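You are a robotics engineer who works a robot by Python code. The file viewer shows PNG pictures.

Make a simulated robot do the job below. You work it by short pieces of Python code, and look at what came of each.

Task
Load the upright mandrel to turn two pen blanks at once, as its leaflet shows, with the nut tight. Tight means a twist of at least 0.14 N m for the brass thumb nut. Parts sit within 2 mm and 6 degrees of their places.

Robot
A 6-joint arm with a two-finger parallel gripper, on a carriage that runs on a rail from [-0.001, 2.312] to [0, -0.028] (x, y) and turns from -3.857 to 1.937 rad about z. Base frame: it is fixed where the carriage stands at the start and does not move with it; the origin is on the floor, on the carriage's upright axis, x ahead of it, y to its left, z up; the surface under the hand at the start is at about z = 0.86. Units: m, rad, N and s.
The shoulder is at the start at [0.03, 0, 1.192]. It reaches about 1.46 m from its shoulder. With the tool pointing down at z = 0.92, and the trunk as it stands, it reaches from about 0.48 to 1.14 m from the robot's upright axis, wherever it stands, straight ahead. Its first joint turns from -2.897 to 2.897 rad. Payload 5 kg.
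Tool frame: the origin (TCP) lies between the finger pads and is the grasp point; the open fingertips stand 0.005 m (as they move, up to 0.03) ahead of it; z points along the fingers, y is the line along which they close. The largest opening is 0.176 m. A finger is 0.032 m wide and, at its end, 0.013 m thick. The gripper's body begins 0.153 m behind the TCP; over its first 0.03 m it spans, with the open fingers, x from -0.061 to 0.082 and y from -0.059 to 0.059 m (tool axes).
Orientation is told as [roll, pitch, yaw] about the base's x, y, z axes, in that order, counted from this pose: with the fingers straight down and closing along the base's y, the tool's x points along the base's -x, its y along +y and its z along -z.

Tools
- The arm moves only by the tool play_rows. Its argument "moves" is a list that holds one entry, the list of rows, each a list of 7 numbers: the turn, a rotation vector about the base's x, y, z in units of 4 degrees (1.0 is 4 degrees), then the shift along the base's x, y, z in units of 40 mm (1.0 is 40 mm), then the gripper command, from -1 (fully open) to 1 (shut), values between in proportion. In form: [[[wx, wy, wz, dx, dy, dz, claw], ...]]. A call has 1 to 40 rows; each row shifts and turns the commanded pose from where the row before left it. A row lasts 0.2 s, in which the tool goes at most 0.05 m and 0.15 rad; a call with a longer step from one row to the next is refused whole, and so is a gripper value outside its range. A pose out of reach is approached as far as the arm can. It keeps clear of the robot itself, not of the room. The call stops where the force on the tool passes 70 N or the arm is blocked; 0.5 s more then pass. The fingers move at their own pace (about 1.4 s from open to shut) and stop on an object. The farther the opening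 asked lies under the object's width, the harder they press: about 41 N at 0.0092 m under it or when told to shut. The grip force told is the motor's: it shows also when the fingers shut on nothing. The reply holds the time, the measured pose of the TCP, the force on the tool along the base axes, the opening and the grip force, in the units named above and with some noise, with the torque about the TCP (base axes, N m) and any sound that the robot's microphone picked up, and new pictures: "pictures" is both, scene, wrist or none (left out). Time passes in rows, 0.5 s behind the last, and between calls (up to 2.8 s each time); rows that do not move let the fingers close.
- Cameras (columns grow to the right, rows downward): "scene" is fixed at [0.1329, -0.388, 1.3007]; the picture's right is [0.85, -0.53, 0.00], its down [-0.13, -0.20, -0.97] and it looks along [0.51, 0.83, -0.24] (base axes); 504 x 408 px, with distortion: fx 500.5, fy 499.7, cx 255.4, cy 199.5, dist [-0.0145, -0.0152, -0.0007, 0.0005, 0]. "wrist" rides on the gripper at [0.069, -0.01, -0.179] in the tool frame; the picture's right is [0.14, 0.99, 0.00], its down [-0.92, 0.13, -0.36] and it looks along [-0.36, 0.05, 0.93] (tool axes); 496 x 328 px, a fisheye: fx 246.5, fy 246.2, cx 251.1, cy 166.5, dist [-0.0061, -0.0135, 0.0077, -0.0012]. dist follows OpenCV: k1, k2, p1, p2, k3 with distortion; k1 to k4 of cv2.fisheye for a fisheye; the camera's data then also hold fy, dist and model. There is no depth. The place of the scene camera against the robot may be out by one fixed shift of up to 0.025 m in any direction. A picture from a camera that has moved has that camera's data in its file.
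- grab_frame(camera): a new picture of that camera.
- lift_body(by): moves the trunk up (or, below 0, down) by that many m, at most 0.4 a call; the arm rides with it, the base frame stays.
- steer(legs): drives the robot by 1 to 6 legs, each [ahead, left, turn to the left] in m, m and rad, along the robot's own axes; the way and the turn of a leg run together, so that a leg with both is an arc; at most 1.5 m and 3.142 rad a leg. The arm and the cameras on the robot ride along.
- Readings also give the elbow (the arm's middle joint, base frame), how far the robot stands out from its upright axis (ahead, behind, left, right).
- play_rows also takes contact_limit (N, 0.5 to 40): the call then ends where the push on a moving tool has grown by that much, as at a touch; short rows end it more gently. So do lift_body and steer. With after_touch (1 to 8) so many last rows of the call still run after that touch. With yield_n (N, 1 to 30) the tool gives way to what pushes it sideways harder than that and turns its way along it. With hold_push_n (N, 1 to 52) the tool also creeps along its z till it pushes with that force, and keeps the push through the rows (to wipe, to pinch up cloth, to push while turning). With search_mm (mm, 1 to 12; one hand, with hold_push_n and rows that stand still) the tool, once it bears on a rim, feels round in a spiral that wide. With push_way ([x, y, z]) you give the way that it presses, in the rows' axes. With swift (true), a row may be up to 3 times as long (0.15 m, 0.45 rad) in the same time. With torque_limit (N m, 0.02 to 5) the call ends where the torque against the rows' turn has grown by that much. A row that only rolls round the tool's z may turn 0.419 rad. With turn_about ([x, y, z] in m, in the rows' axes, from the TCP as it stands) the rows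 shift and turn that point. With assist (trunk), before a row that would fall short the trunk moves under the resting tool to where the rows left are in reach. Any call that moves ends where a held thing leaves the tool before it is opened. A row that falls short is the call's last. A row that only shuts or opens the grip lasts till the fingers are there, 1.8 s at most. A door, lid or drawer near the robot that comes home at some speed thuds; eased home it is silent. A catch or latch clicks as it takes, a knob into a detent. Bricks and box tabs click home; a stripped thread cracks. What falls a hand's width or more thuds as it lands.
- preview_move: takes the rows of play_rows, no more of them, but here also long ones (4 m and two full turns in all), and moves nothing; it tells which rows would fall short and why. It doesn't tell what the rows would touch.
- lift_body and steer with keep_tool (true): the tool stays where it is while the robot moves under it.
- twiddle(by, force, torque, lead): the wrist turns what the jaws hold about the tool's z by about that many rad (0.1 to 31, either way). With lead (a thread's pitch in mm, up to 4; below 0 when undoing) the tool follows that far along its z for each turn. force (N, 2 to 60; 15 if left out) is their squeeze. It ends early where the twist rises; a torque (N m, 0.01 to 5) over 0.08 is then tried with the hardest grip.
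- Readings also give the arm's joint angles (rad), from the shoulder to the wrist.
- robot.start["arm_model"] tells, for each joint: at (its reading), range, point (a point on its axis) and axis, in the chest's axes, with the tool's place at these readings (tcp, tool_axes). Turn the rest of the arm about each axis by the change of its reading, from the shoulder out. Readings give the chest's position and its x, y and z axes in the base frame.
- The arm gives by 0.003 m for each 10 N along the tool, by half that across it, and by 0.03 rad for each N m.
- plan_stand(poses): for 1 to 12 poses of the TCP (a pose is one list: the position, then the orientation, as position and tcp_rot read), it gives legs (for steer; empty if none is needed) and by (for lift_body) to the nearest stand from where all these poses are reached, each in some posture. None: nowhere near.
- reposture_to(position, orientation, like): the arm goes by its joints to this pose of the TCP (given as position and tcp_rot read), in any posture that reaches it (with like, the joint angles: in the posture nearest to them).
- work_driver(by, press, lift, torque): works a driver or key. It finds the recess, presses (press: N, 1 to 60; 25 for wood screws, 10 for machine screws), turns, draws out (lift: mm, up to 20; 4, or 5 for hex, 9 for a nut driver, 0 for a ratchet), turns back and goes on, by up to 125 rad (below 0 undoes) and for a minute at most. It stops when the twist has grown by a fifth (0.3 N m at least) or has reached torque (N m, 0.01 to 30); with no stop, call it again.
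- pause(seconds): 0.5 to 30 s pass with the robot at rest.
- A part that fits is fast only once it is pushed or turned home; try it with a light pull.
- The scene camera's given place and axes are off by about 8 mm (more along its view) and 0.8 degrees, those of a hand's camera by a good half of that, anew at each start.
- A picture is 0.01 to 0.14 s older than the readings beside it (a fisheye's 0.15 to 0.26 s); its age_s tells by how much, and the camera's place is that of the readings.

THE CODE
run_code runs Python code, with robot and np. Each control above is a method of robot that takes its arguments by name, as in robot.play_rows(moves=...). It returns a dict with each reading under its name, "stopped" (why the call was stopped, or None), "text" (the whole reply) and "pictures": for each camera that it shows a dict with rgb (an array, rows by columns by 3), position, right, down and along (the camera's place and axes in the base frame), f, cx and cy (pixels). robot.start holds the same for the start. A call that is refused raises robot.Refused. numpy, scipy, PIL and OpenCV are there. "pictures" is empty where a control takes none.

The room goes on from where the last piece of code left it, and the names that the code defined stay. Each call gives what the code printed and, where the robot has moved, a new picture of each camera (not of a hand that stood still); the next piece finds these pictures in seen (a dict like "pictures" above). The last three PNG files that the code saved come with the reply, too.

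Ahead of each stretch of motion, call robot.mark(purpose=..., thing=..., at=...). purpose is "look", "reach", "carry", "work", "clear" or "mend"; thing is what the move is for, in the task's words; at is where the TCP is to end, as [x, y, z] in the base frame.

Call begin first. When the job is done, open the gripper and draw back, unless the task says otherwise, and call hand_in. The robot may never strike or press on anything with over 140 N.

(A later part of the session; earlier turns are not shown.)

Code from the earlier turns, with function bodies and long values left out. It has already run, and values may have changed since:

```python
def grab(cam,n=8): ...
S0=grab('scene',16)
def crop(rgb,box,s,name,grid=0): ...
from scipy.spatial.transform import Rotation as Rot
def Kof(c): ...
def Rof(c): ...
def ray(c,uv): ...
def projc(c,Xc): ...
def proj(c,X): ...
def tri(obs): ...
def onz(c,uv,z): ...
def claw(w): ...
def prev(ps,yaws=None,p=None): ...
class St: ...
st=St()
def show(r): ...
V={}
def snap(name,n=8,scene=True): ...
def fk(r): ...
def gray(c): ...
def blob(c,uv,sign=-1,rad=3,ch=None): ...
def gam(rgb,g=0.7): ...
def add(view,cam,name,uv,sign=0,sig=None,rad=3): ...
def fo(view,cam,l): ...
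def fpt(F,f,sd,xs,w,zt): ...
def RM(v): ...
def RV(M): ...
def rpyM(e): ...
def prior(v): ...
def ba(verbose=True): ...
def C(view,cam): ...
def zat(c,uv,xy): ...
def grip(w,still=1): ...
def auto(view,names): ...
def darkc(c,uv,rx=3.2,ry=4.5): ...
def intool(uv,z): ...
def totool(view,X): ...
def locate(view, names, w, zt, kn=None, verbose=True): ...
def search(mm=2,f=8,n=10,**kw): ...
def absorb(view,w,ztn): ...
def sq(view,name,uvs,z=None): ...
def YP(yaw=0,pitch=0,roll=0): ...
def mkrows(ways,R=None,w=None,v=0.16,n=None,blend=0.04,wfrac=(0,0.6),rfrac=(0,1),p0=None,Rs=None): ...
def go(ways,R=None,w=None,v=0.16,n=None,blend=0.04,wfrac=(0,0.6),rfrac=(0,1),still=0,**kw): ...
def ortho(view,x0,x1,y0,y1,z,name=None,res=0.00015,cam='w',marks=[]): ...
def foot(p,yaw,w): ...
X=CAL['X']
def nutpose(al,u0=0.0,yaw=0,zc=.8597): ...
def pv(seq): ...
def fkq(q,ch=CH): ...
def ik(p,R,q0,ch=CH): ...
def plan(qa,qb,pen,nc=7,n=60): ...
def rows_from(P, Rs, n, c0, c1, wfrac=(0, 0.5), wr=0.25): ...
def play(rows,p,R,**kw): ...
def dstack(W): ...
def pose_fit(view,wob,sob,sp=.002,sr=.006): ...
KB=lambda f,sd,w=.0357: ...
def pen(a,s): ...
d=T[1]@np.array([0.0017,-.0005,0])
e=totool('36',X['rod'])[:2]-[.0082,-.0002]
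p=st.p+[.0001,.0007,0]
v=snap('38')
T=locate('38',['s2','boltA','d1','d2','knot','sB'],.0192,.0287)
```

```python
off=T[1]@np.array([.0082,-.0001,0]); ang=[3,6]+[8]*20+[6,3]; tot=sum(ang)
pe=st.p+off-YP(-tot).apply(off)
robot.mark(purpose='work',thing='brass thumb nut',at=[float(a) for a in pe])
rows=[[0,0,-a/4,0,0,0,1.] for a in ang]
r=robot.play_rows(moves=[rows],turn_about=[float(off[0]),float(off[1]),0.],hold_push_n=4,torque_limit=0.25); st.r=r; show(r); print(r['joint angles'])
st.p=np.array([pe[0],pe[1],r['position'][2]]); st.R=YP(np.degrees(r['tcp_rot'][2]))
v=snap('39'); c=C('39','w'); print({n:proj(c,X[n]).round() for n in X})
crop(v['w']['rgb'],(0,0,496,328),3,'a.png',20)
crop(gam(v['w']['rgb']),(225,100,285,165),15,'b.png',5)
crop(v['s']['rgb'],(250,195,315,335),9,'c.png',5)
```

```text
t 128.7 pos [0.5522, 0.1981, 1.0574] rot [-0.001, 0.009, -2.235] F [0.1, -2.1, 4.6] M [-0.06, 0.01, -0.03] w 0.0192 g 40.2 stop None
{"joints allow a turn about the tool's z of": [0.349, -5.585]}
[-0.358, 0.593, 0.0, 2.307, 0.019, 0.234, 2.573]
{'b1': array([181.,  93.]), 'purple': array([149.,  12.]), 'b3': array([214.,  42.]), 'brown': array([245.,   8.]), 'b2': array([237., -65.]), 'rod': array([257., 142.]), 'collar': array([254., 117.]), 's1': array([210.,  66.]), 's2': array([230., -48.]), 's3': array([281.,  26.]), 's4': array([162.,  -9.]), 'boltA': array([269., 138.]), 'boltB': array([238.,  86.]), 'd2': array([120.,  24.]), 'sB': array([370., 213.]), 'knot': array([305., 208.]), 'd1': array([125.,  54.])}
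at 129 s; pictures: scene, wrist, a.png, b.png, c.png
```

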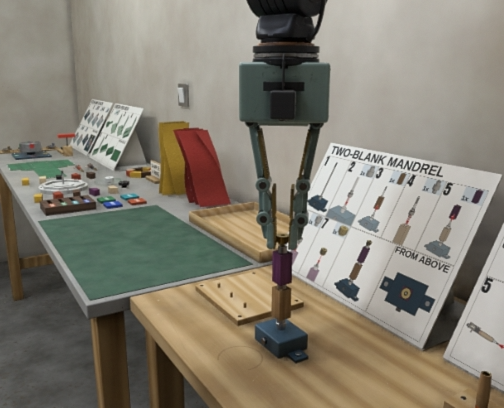

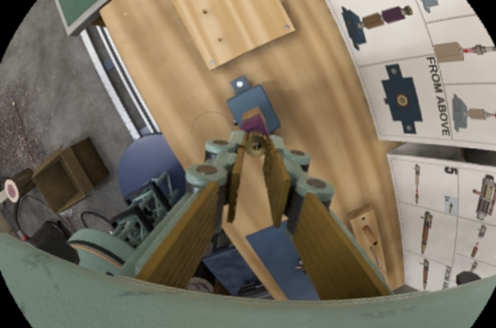

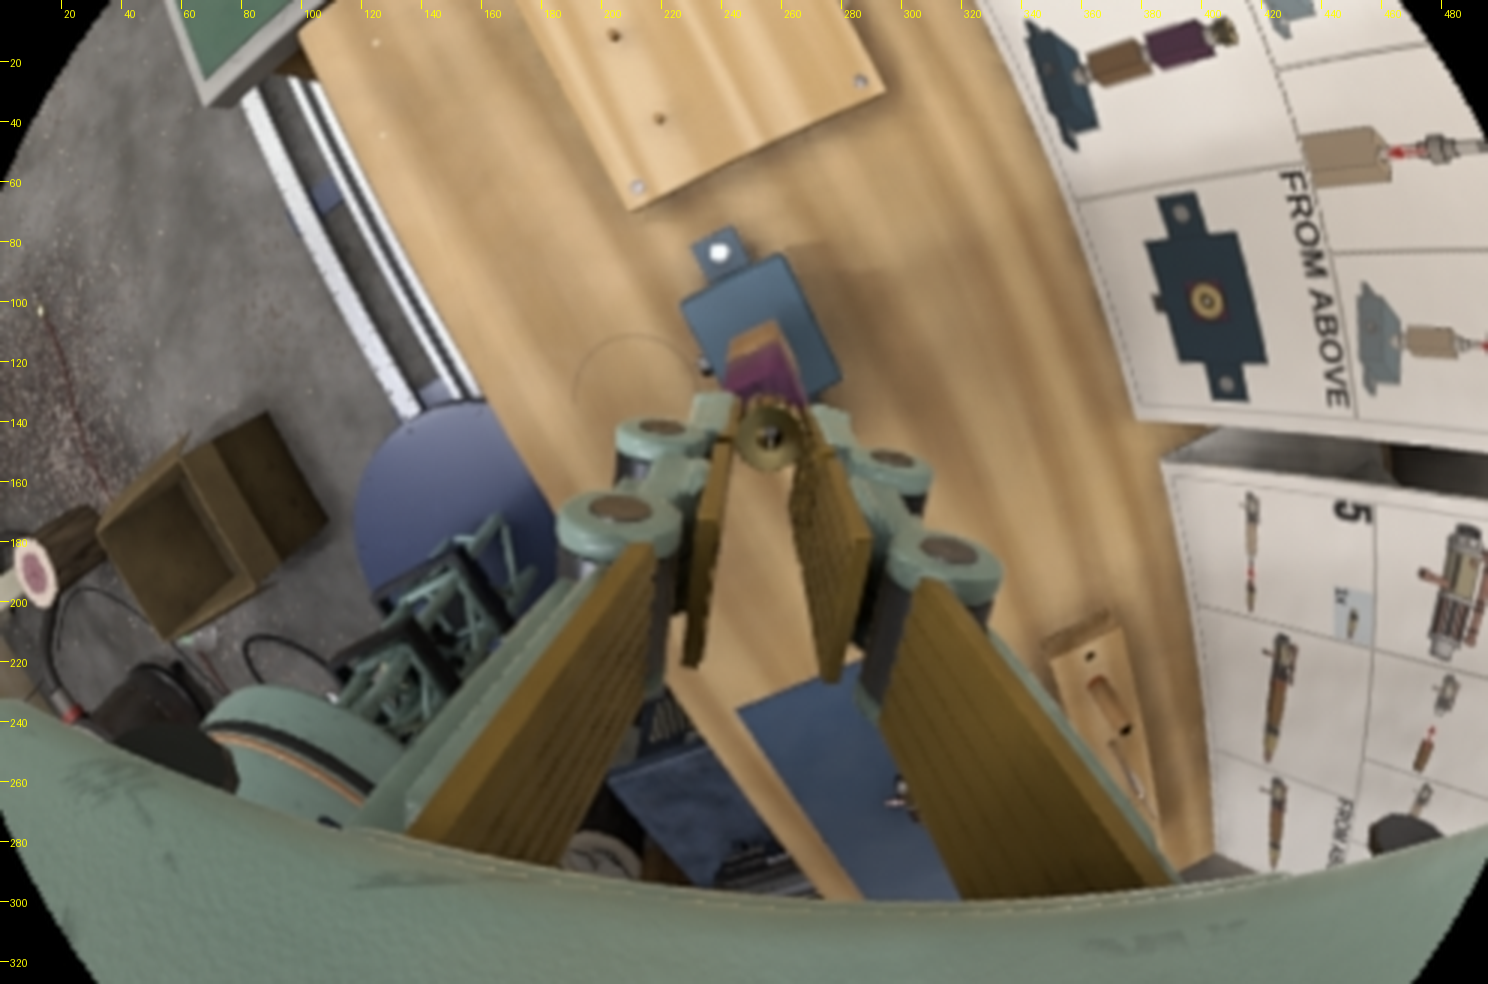

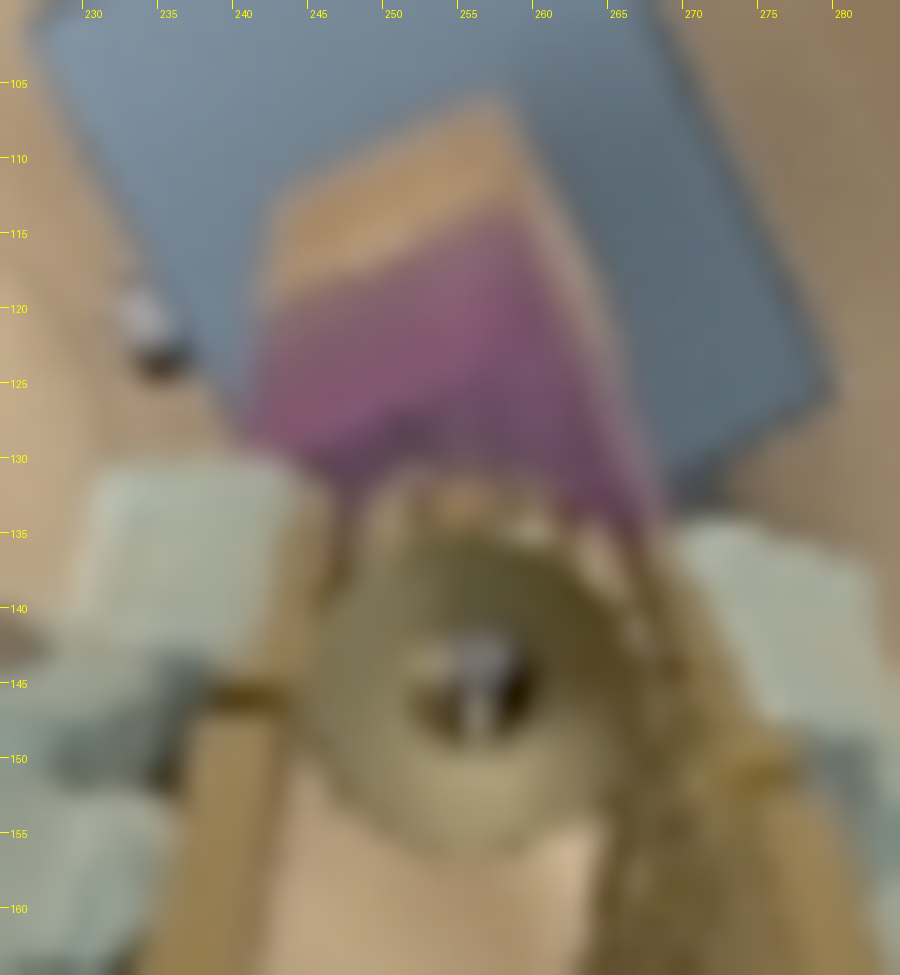

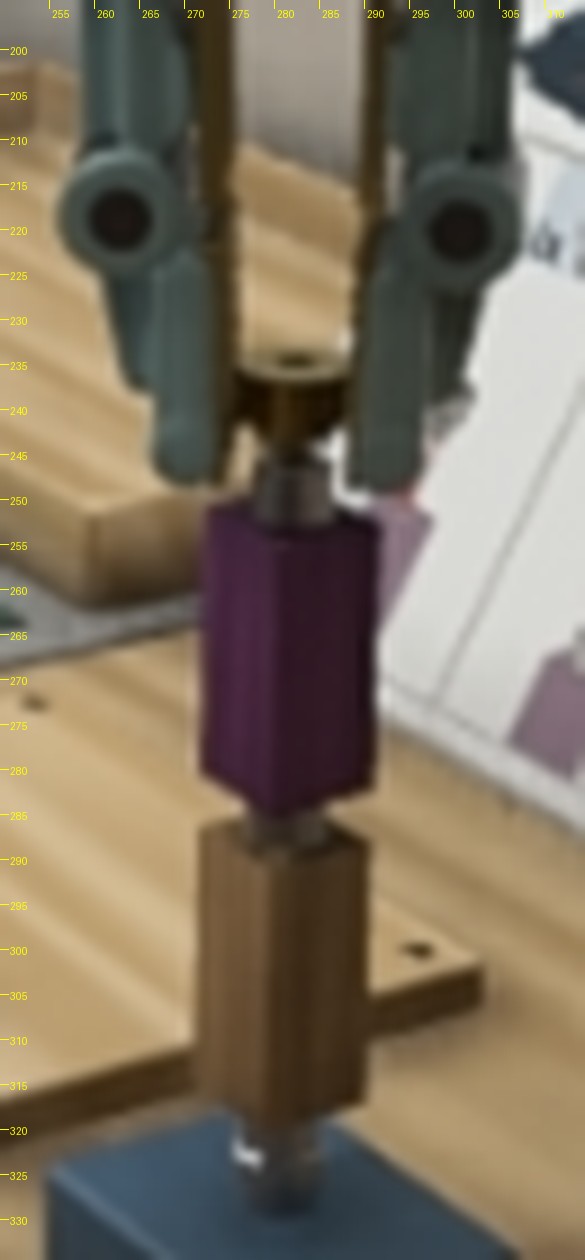

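```python
sq('39','purple',[(242.5,120),(258.8,112.8)],.9645); sq('39','brown',[(242.7,112.7),(257.7,105.2)],.9065)
grip(0.031,still=0)
r=st.r; st.p=np.array([st.p[0],st.p[1],st.p[2]]); y0=np.degrees(r['tcp_rot'][2]); print(st.p,y0)
tg=np.array([.5580,.2037,1.0578]); n=12; u=np.linspace(0,1,n+1); sm=lambda u:3*u**2-2*u**3
# centre in the first rows while the turn begins, then roll only
ang=np.array([4,7,7,14,21,23,23,23,22,18,11,5.]); ang*=(50-y0)/ang.sum(); dp=(tg-st.p)/.04
rows=[[0,0,float(a/4),*map(float,dp*([.3,.4,.3][i] if i<3 else 0)),st.c] for i,a in enumerate(ang)]+[[0,0,0,0,0,0,st.c]]
robot.mark(purpose='work',thing='brass thumb nut',at=[0.558,0.2037,1.053])
play(rows,tg,YP(50))
v=snap('40'); T=locate('40',['s2','boltA','d1','d2','knot','sB'],st.r['width'],.0293)
crop(gam(v['w']['rgb']),(225,115,285,180),15,'b.png',5)
crop(v['s']['rgb'],(258,215,308,265),18,'c.png',5)
```

```text
39 purple len 0.0199 ang 84.3
39 brown len 0.0225 ang 87.0
t 129.9 pos [0.5521, 0.198, 1.0574] rot [-0.002, 0.008, -2.237] F [0.3, -0.1, -0.2] M [0.0, -0.01, -0.03] w 0.0312 g 0.0 stop None
{'mean force': [0.07, 0.01, 0.2], "joints allow a turn about the tool's z of": [0.349, -5.585]}
[0.5528 0.1974 1.0574] -128.17065877076516
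cmd [0.558  0.2037 1.0578] [-0.367, 0.599, 0.0, 2.288, 0.005, 0.251, -0.513]
t 132.9 pos [0.5581, 0.2045, 1.0556] rot [-0.001, -0.004, 0.876] F [0.2, 0.2, 0.1] M [0.0, 0.08, 0.02] w 0.0312 g 0.1 stop None
{"joints allow a turn about the tool's z of": [3.491, -2.443]}
rej s2
rej boltA
rej d1
rej d2
rej knot
rej sB
Traceback (most recent call last):
  File "code65", line 11, in <module>
    v=snap('40'); T=locate('40',['s2','boltA','d1','d2','knot','sB'],st.r['width'],.0293)
                    ~~~~~~^^^^^^^^^^^^^^^^^^^^^^^^^^^^^^^^^^^^^^^^^^^^^^^^^^^^^^^^^^^^^^^
  File "code18", line 19, in locate
    s=least_squares(res,np.zeros(6),x_scale=.001,loss='soft_l1',f_scale=2)
  File "code18", line 15, in res
    e=projc(c,(np.array([X[n] for n in ob])-p-R@he[0])@(R@he[1]))-np.array(list(ob.values()))
               ~~~~~~~~~~~~~~~~~~~~~~~~~~~~^~
ValueError: operands could not be broadcast together with shapes (0,) (3,)
at 133 s; pictures: scene, wrist
```

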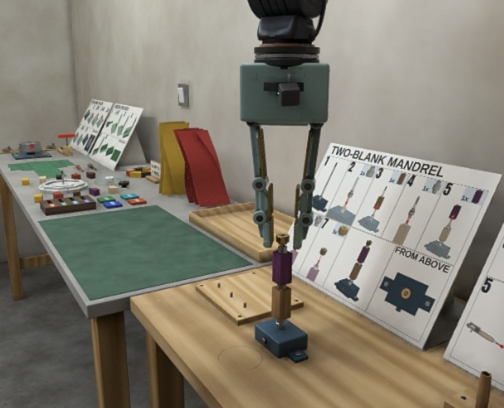

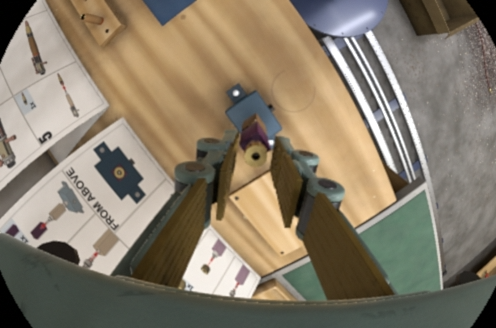

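```python
v=V['40']
crop(gam(v['w']['rgb']),(225,115,285,180),15,'b.png',5)
crop(v['s']['rgb'],(258,205,308,265),16,'c.png',5)
u=darkc(v['w'],(255,156),5,5); print(u,intool(u,prior(v)[0][2]-1.041),prior(v)[0])
```

```text
[255.459  156.1351] [-0.0007  0.0006  0.0149] [0.5582 0.204  1.0559]
at 133 s; pictures: b.png, c.png
```

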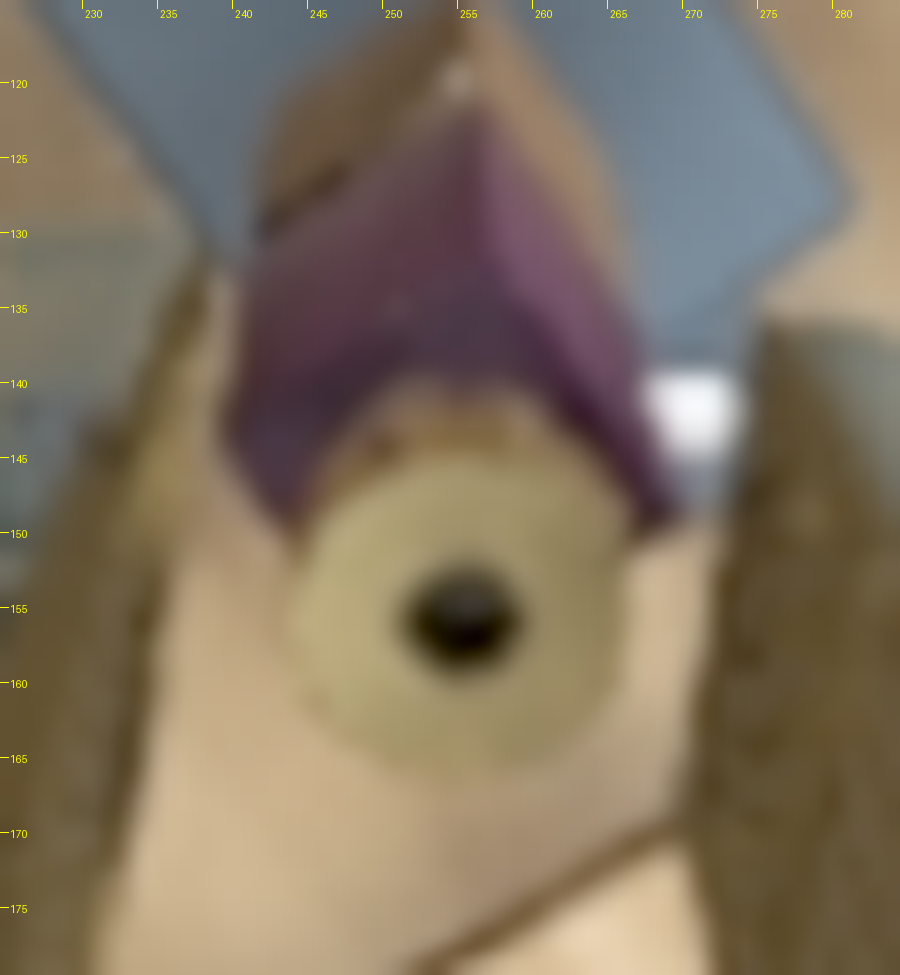

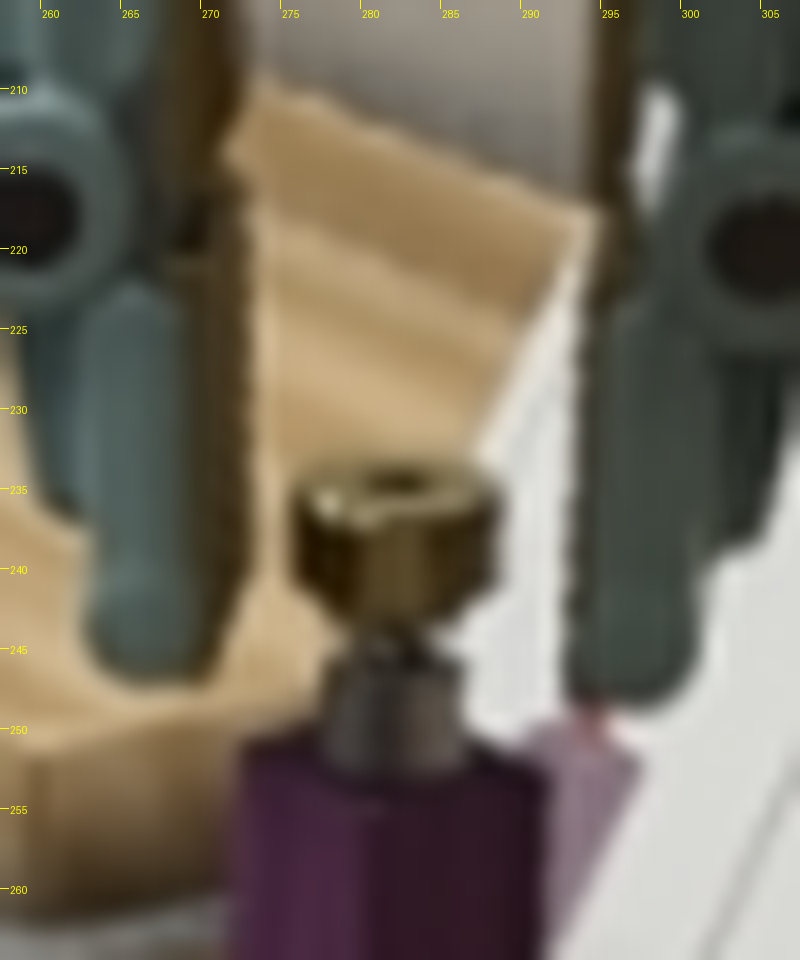

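```python
r=robot.twiddle(by=12.6,force=15,torque=0.22,lead=1.0); st.r=r; print(r['text'])
v=snap('41')
crop(gam(v['w']['rgb']),(225,115,285,180),15,'b.png',5)
crop(v['s']['rgb'],(258,205,308,265),16,'c.png',5)
```

```text
t: 167.5
position: [0.559, 0.2036, 1.0536]
tcp_rot: [0.0, -0.012, 0.827]
ft_force: [0.8, -0.3, 0.8]
mean force: [-0.09, -0.04, 0.32]
moment: [0.02, 0.0, -0.02]
width: 0.0286
grip_force: 0.0
joint angles: [-0.365, 0.602, 0.0, 2.295, 0.033, 0.236, -0.494]
elbow: [0.4084, 0.1427, 1.8329]
trunk travel left (down, up): [-0.289, 0.061]
robot x, y, heading: [0.0009, 0.0029, -0.002]
stands out: [0.627, 0.247, 2.542, 0.258]
chest position: [0.0004, -0.0008, 1.3224]
chest axes: [[1.0, 0.0, 0.0], [0.0, 1.0, 0.0], [0.0, 0.0, 1.0]]
fingers rolled: 12.601
strokes: 6
at 168 s; pictures: scene, wrist, b.png, c.png
```

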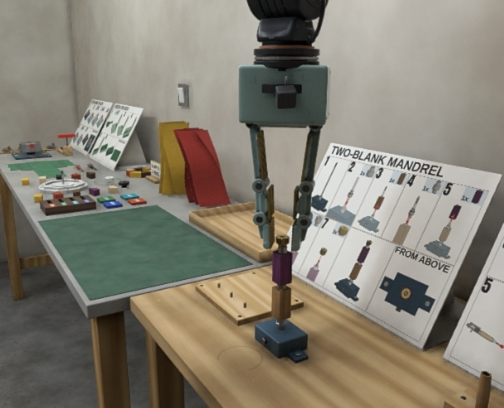

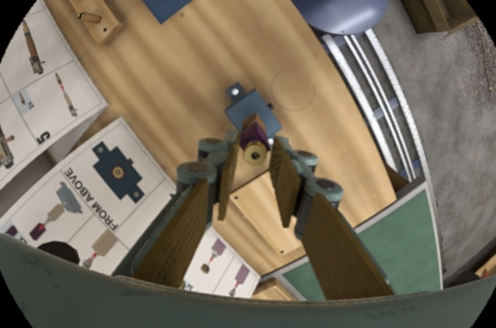

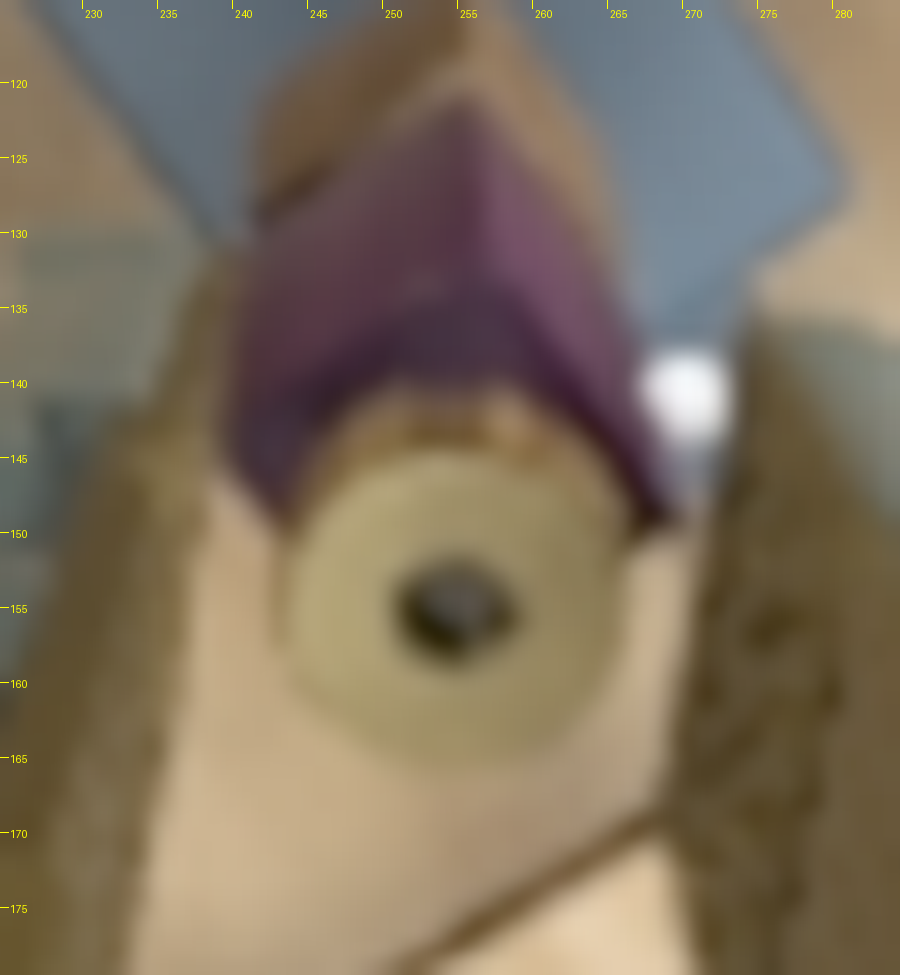

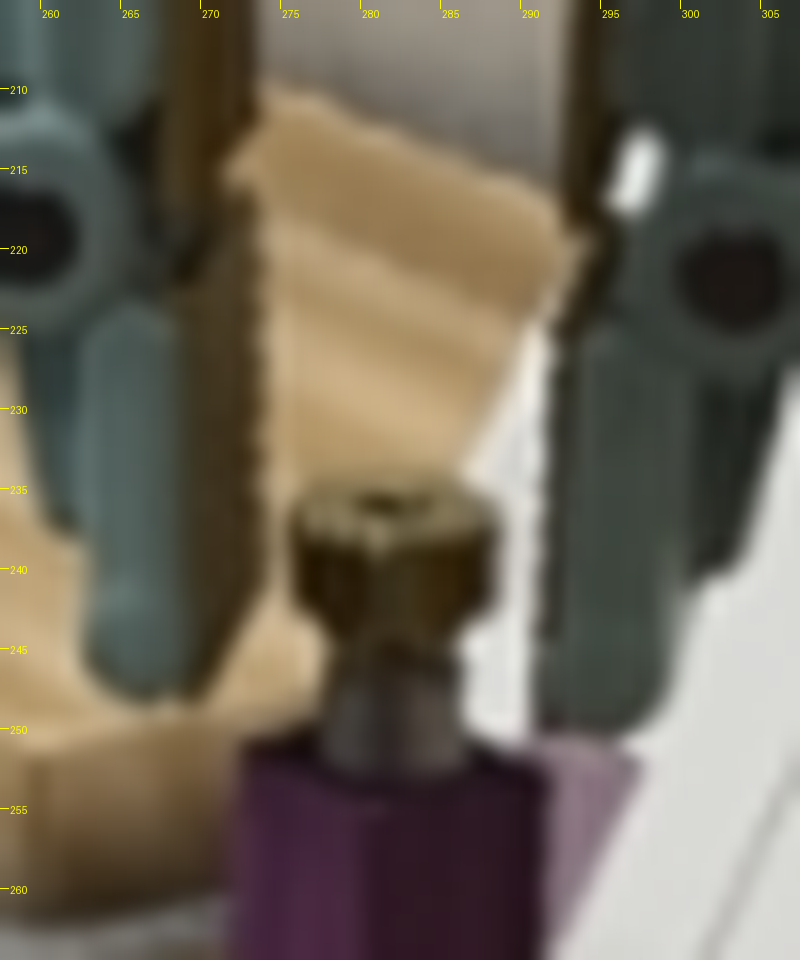

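```python
r=robot.twiddle(by=25,force=15,torque=0.22,lead=1.0); st.r=r; print(r['text'])
v=snap('42')
crop(gam(v['w']['rgb']),(225,110,285,180),14,'b.png',5)
crop(v['s']['rgb'],(250,205,315,335),9,'c.png',5)
```

```text
t: 213.8
position: [0.5577, 0.205, 1.0501]
tcp_rot: [0.008, -0.009, 0.345]
ft_force: [0.0, -1.5, -0.4]
mean force: [-0.28, 0.23, -0.12]
moment: [0.01, 0.01, -0.02]
width: 0.0286
grip_force: 0.0
joint angles: [-0.365, 0.607, 0.0, 2.297, 0.026, 0.227, -0.007]
elbow: [0.4102, 0.1458, 1.8281]
trunk travel left (down, up): [-0.289, 0.061]
robot x, y, heading: [0.0009, 0.0029, -0.002]
stands out: [0.619, 0.247, 2.542, 0.258]
chest position: [0.0004, -0.0008, 1.3224]
chest axes: [[1.0, 0.0, 0.0], [0.0, 1.0, 0.0], [0.0, 0.0, 1.0]]
fingers rolled: 15.83
strokes: 8
stopped: the twist at the wrist rose to the torque asked for
at 214 s; pictures: scene, wrist, b.png, c.png
```

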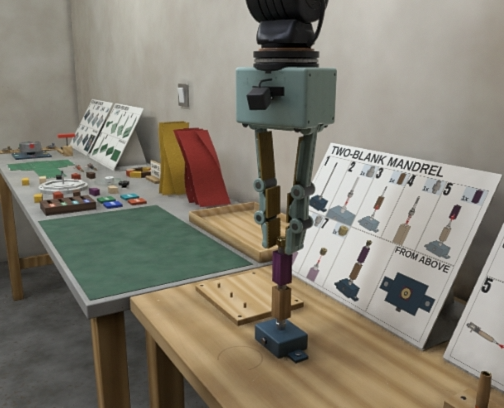

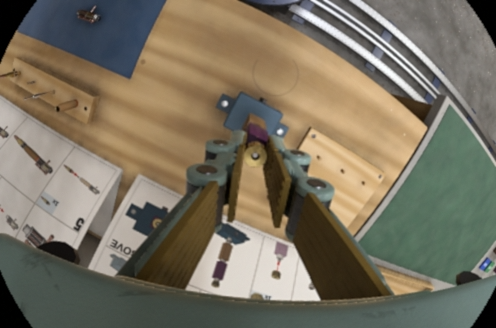

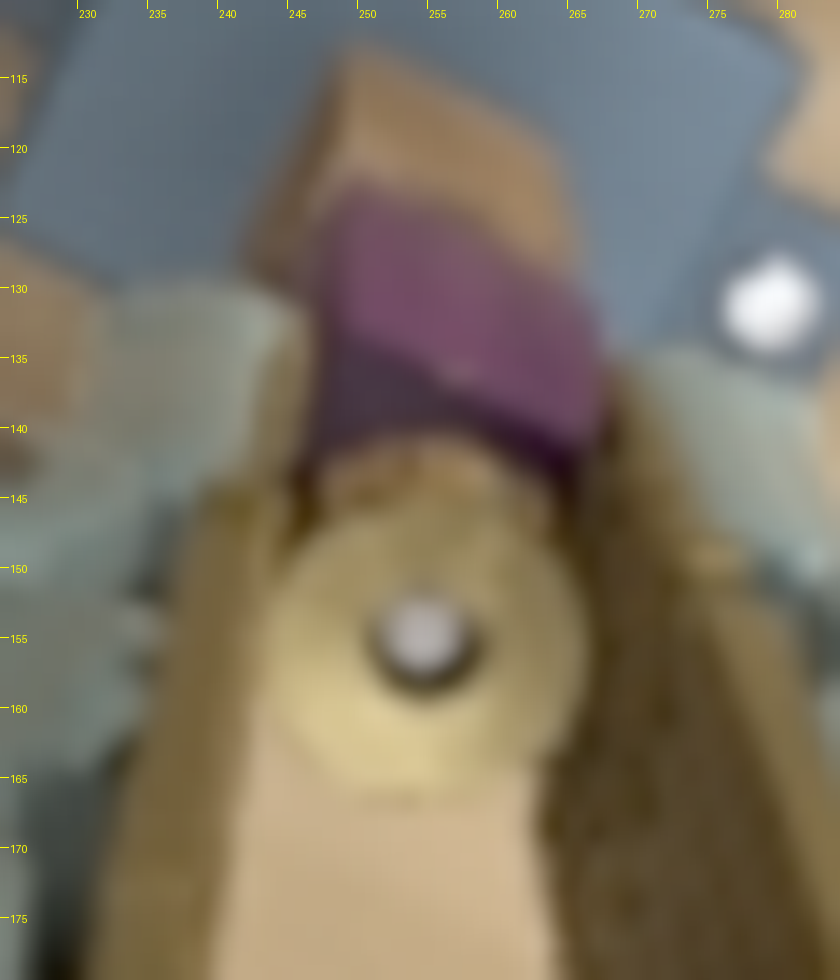

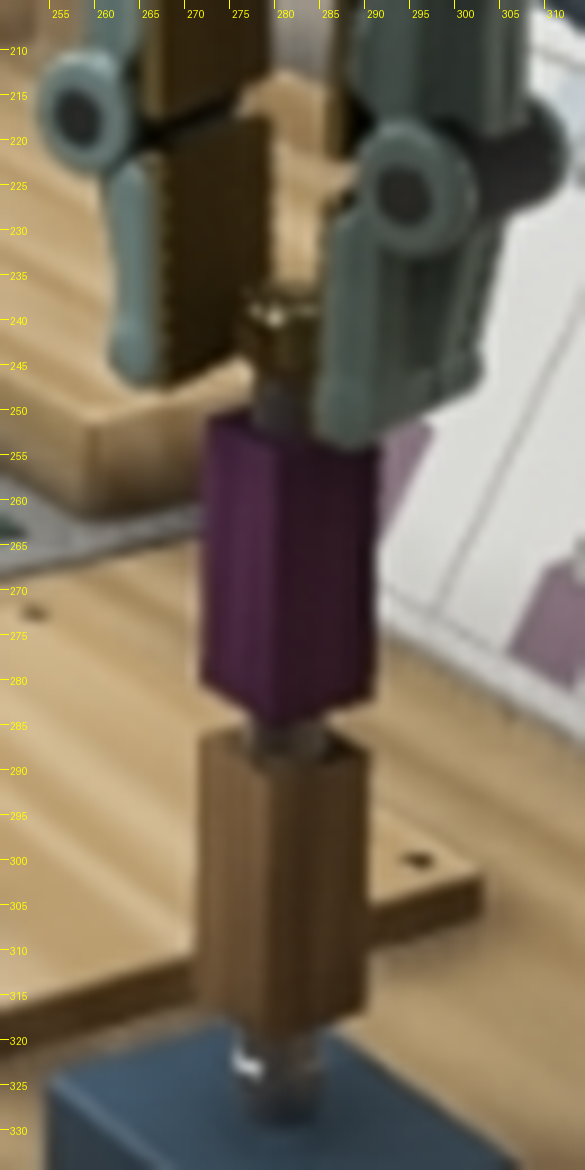

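```python
st.p=np.array(r['position']); st.R=Rot.from_euler('xyz',r['tcp_rot']); st.c=claw(.0286)
robot.mark(purpose='clear',thing='brass thumb nut',at=[0.558,0.205,1.17])
go([(st.p[0],st.p[1],1.17)],w=0.09,wfrac=(0,.7),v=0.15,still=1)
v=snap('43',n=16); cs=C('43','s')
im=crop(v['s']['rgb'],(250,225,315,335),11,'c.png',5)
from PIL import ImageDraw
dr=ImageDraw.Draw(im); u=X['rod'][:2]-cs['position'][:2]; u/=np.linalg.norm(u)
def dot(P,col):
    a=(proj(cs,P)-[250,225]+.5)*11; dr.ellipse([a[0]-2,a[1]-2,a[0]+2,a[1]+2],fill=col)
for z in (.9063,.9563,.9643,1.0143):
    for sx,sy in [(-1,-1),(1,-1),(-1,1)]: dot([.558+sx*.011,.2036+sy*.011,z],(0,255,0))
dot([.558,.2036,1.0363],(255,0,0)); im.save('c.png')
crop(v['w']['rgb'],(215,85,295,155),12,'b.png',5)
d=np.abs(v['s']['rgb']/v['s']['rgb'].mean()-S0['rgb']/S0['rgb'].mean())*300
crop(np.hstack([v['s']['rgb'],d]),(0,0,1008,408),1,'a.png')
```

```text
cmd [0.5577 0.205  1.17  ] [ 0.008 -0.009  0.345] [-0.365, 0.41, 0.0, 2.241, 0.016, 0.483, 0.009]
t 215.5 pos [0.5553, 0.2045, 1.1735] rot [0.007, -0.007, 0.344] F [-0.1, -0.9, 0.4] M [0.03, 0.04, 0.0] w 0.0895 g 0.0 stop None
{"joints allow a turn about the tool's z of": [2.967, -2.967]}
at 216 s; pictures: scene, wrist, c.png, b.png, a.png
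```

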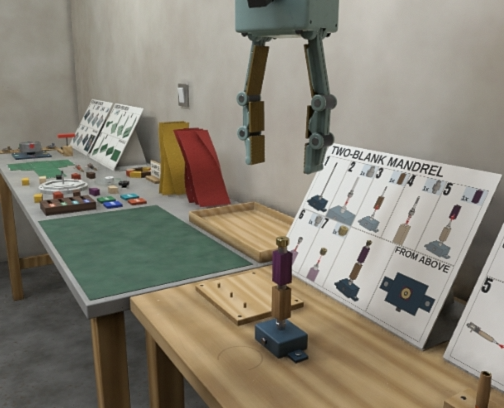

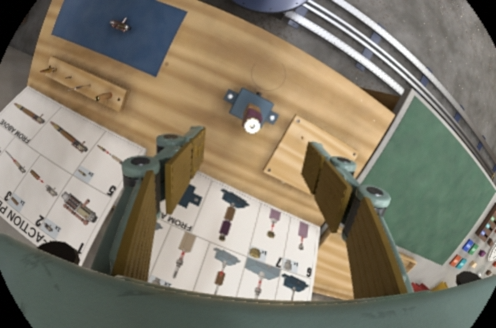

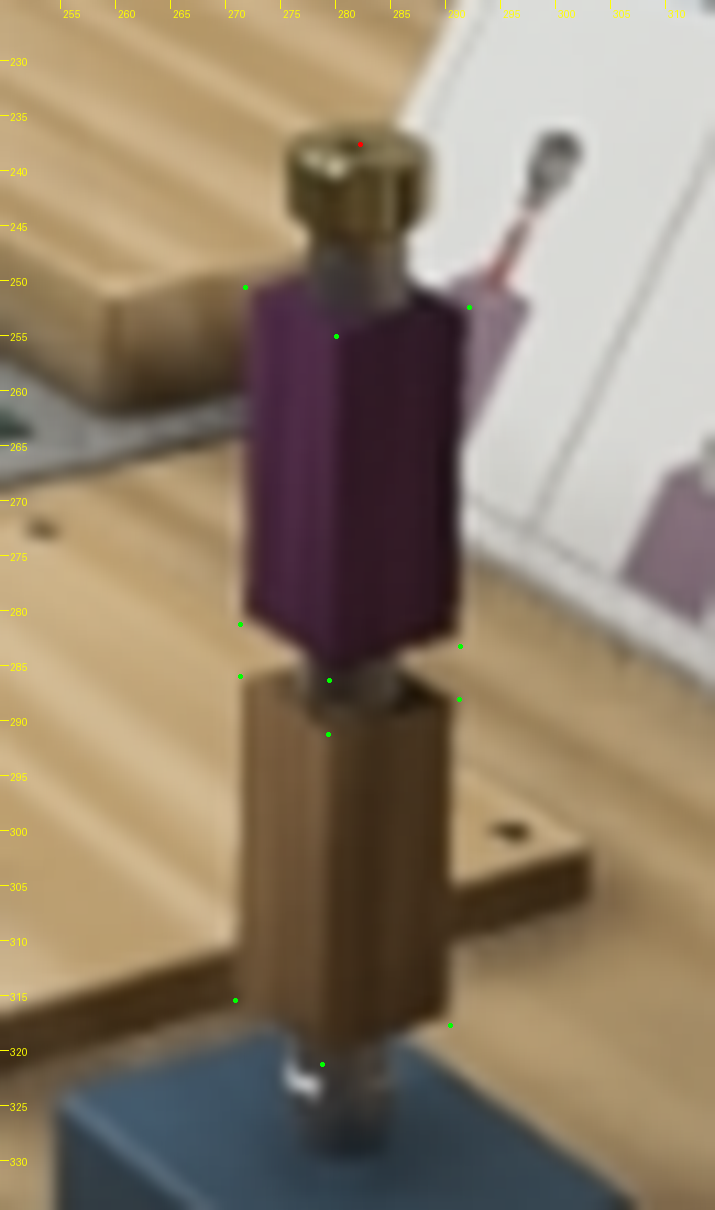

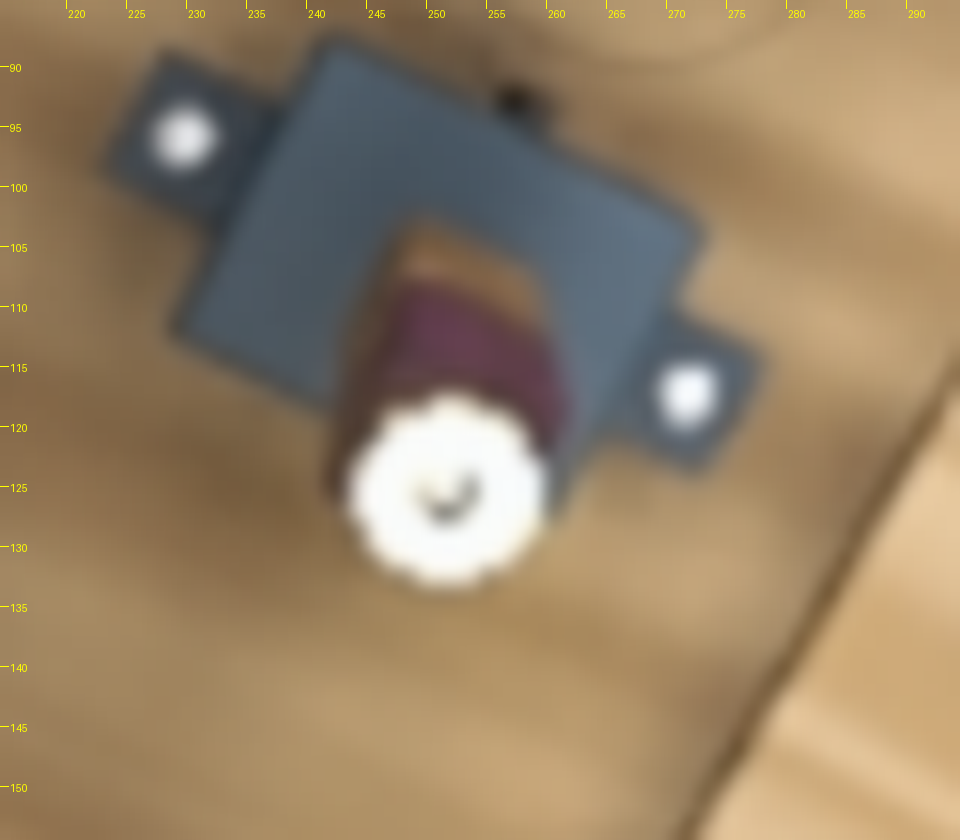

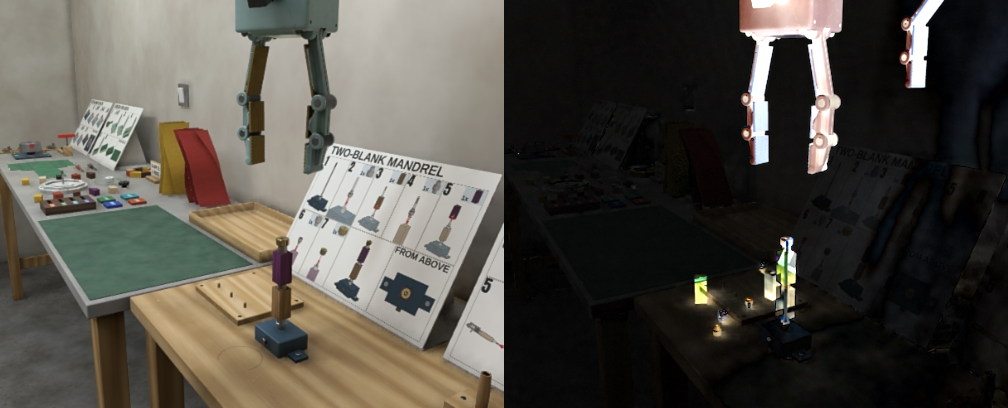

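Request:
hand_in()

```text
Handed in.
```

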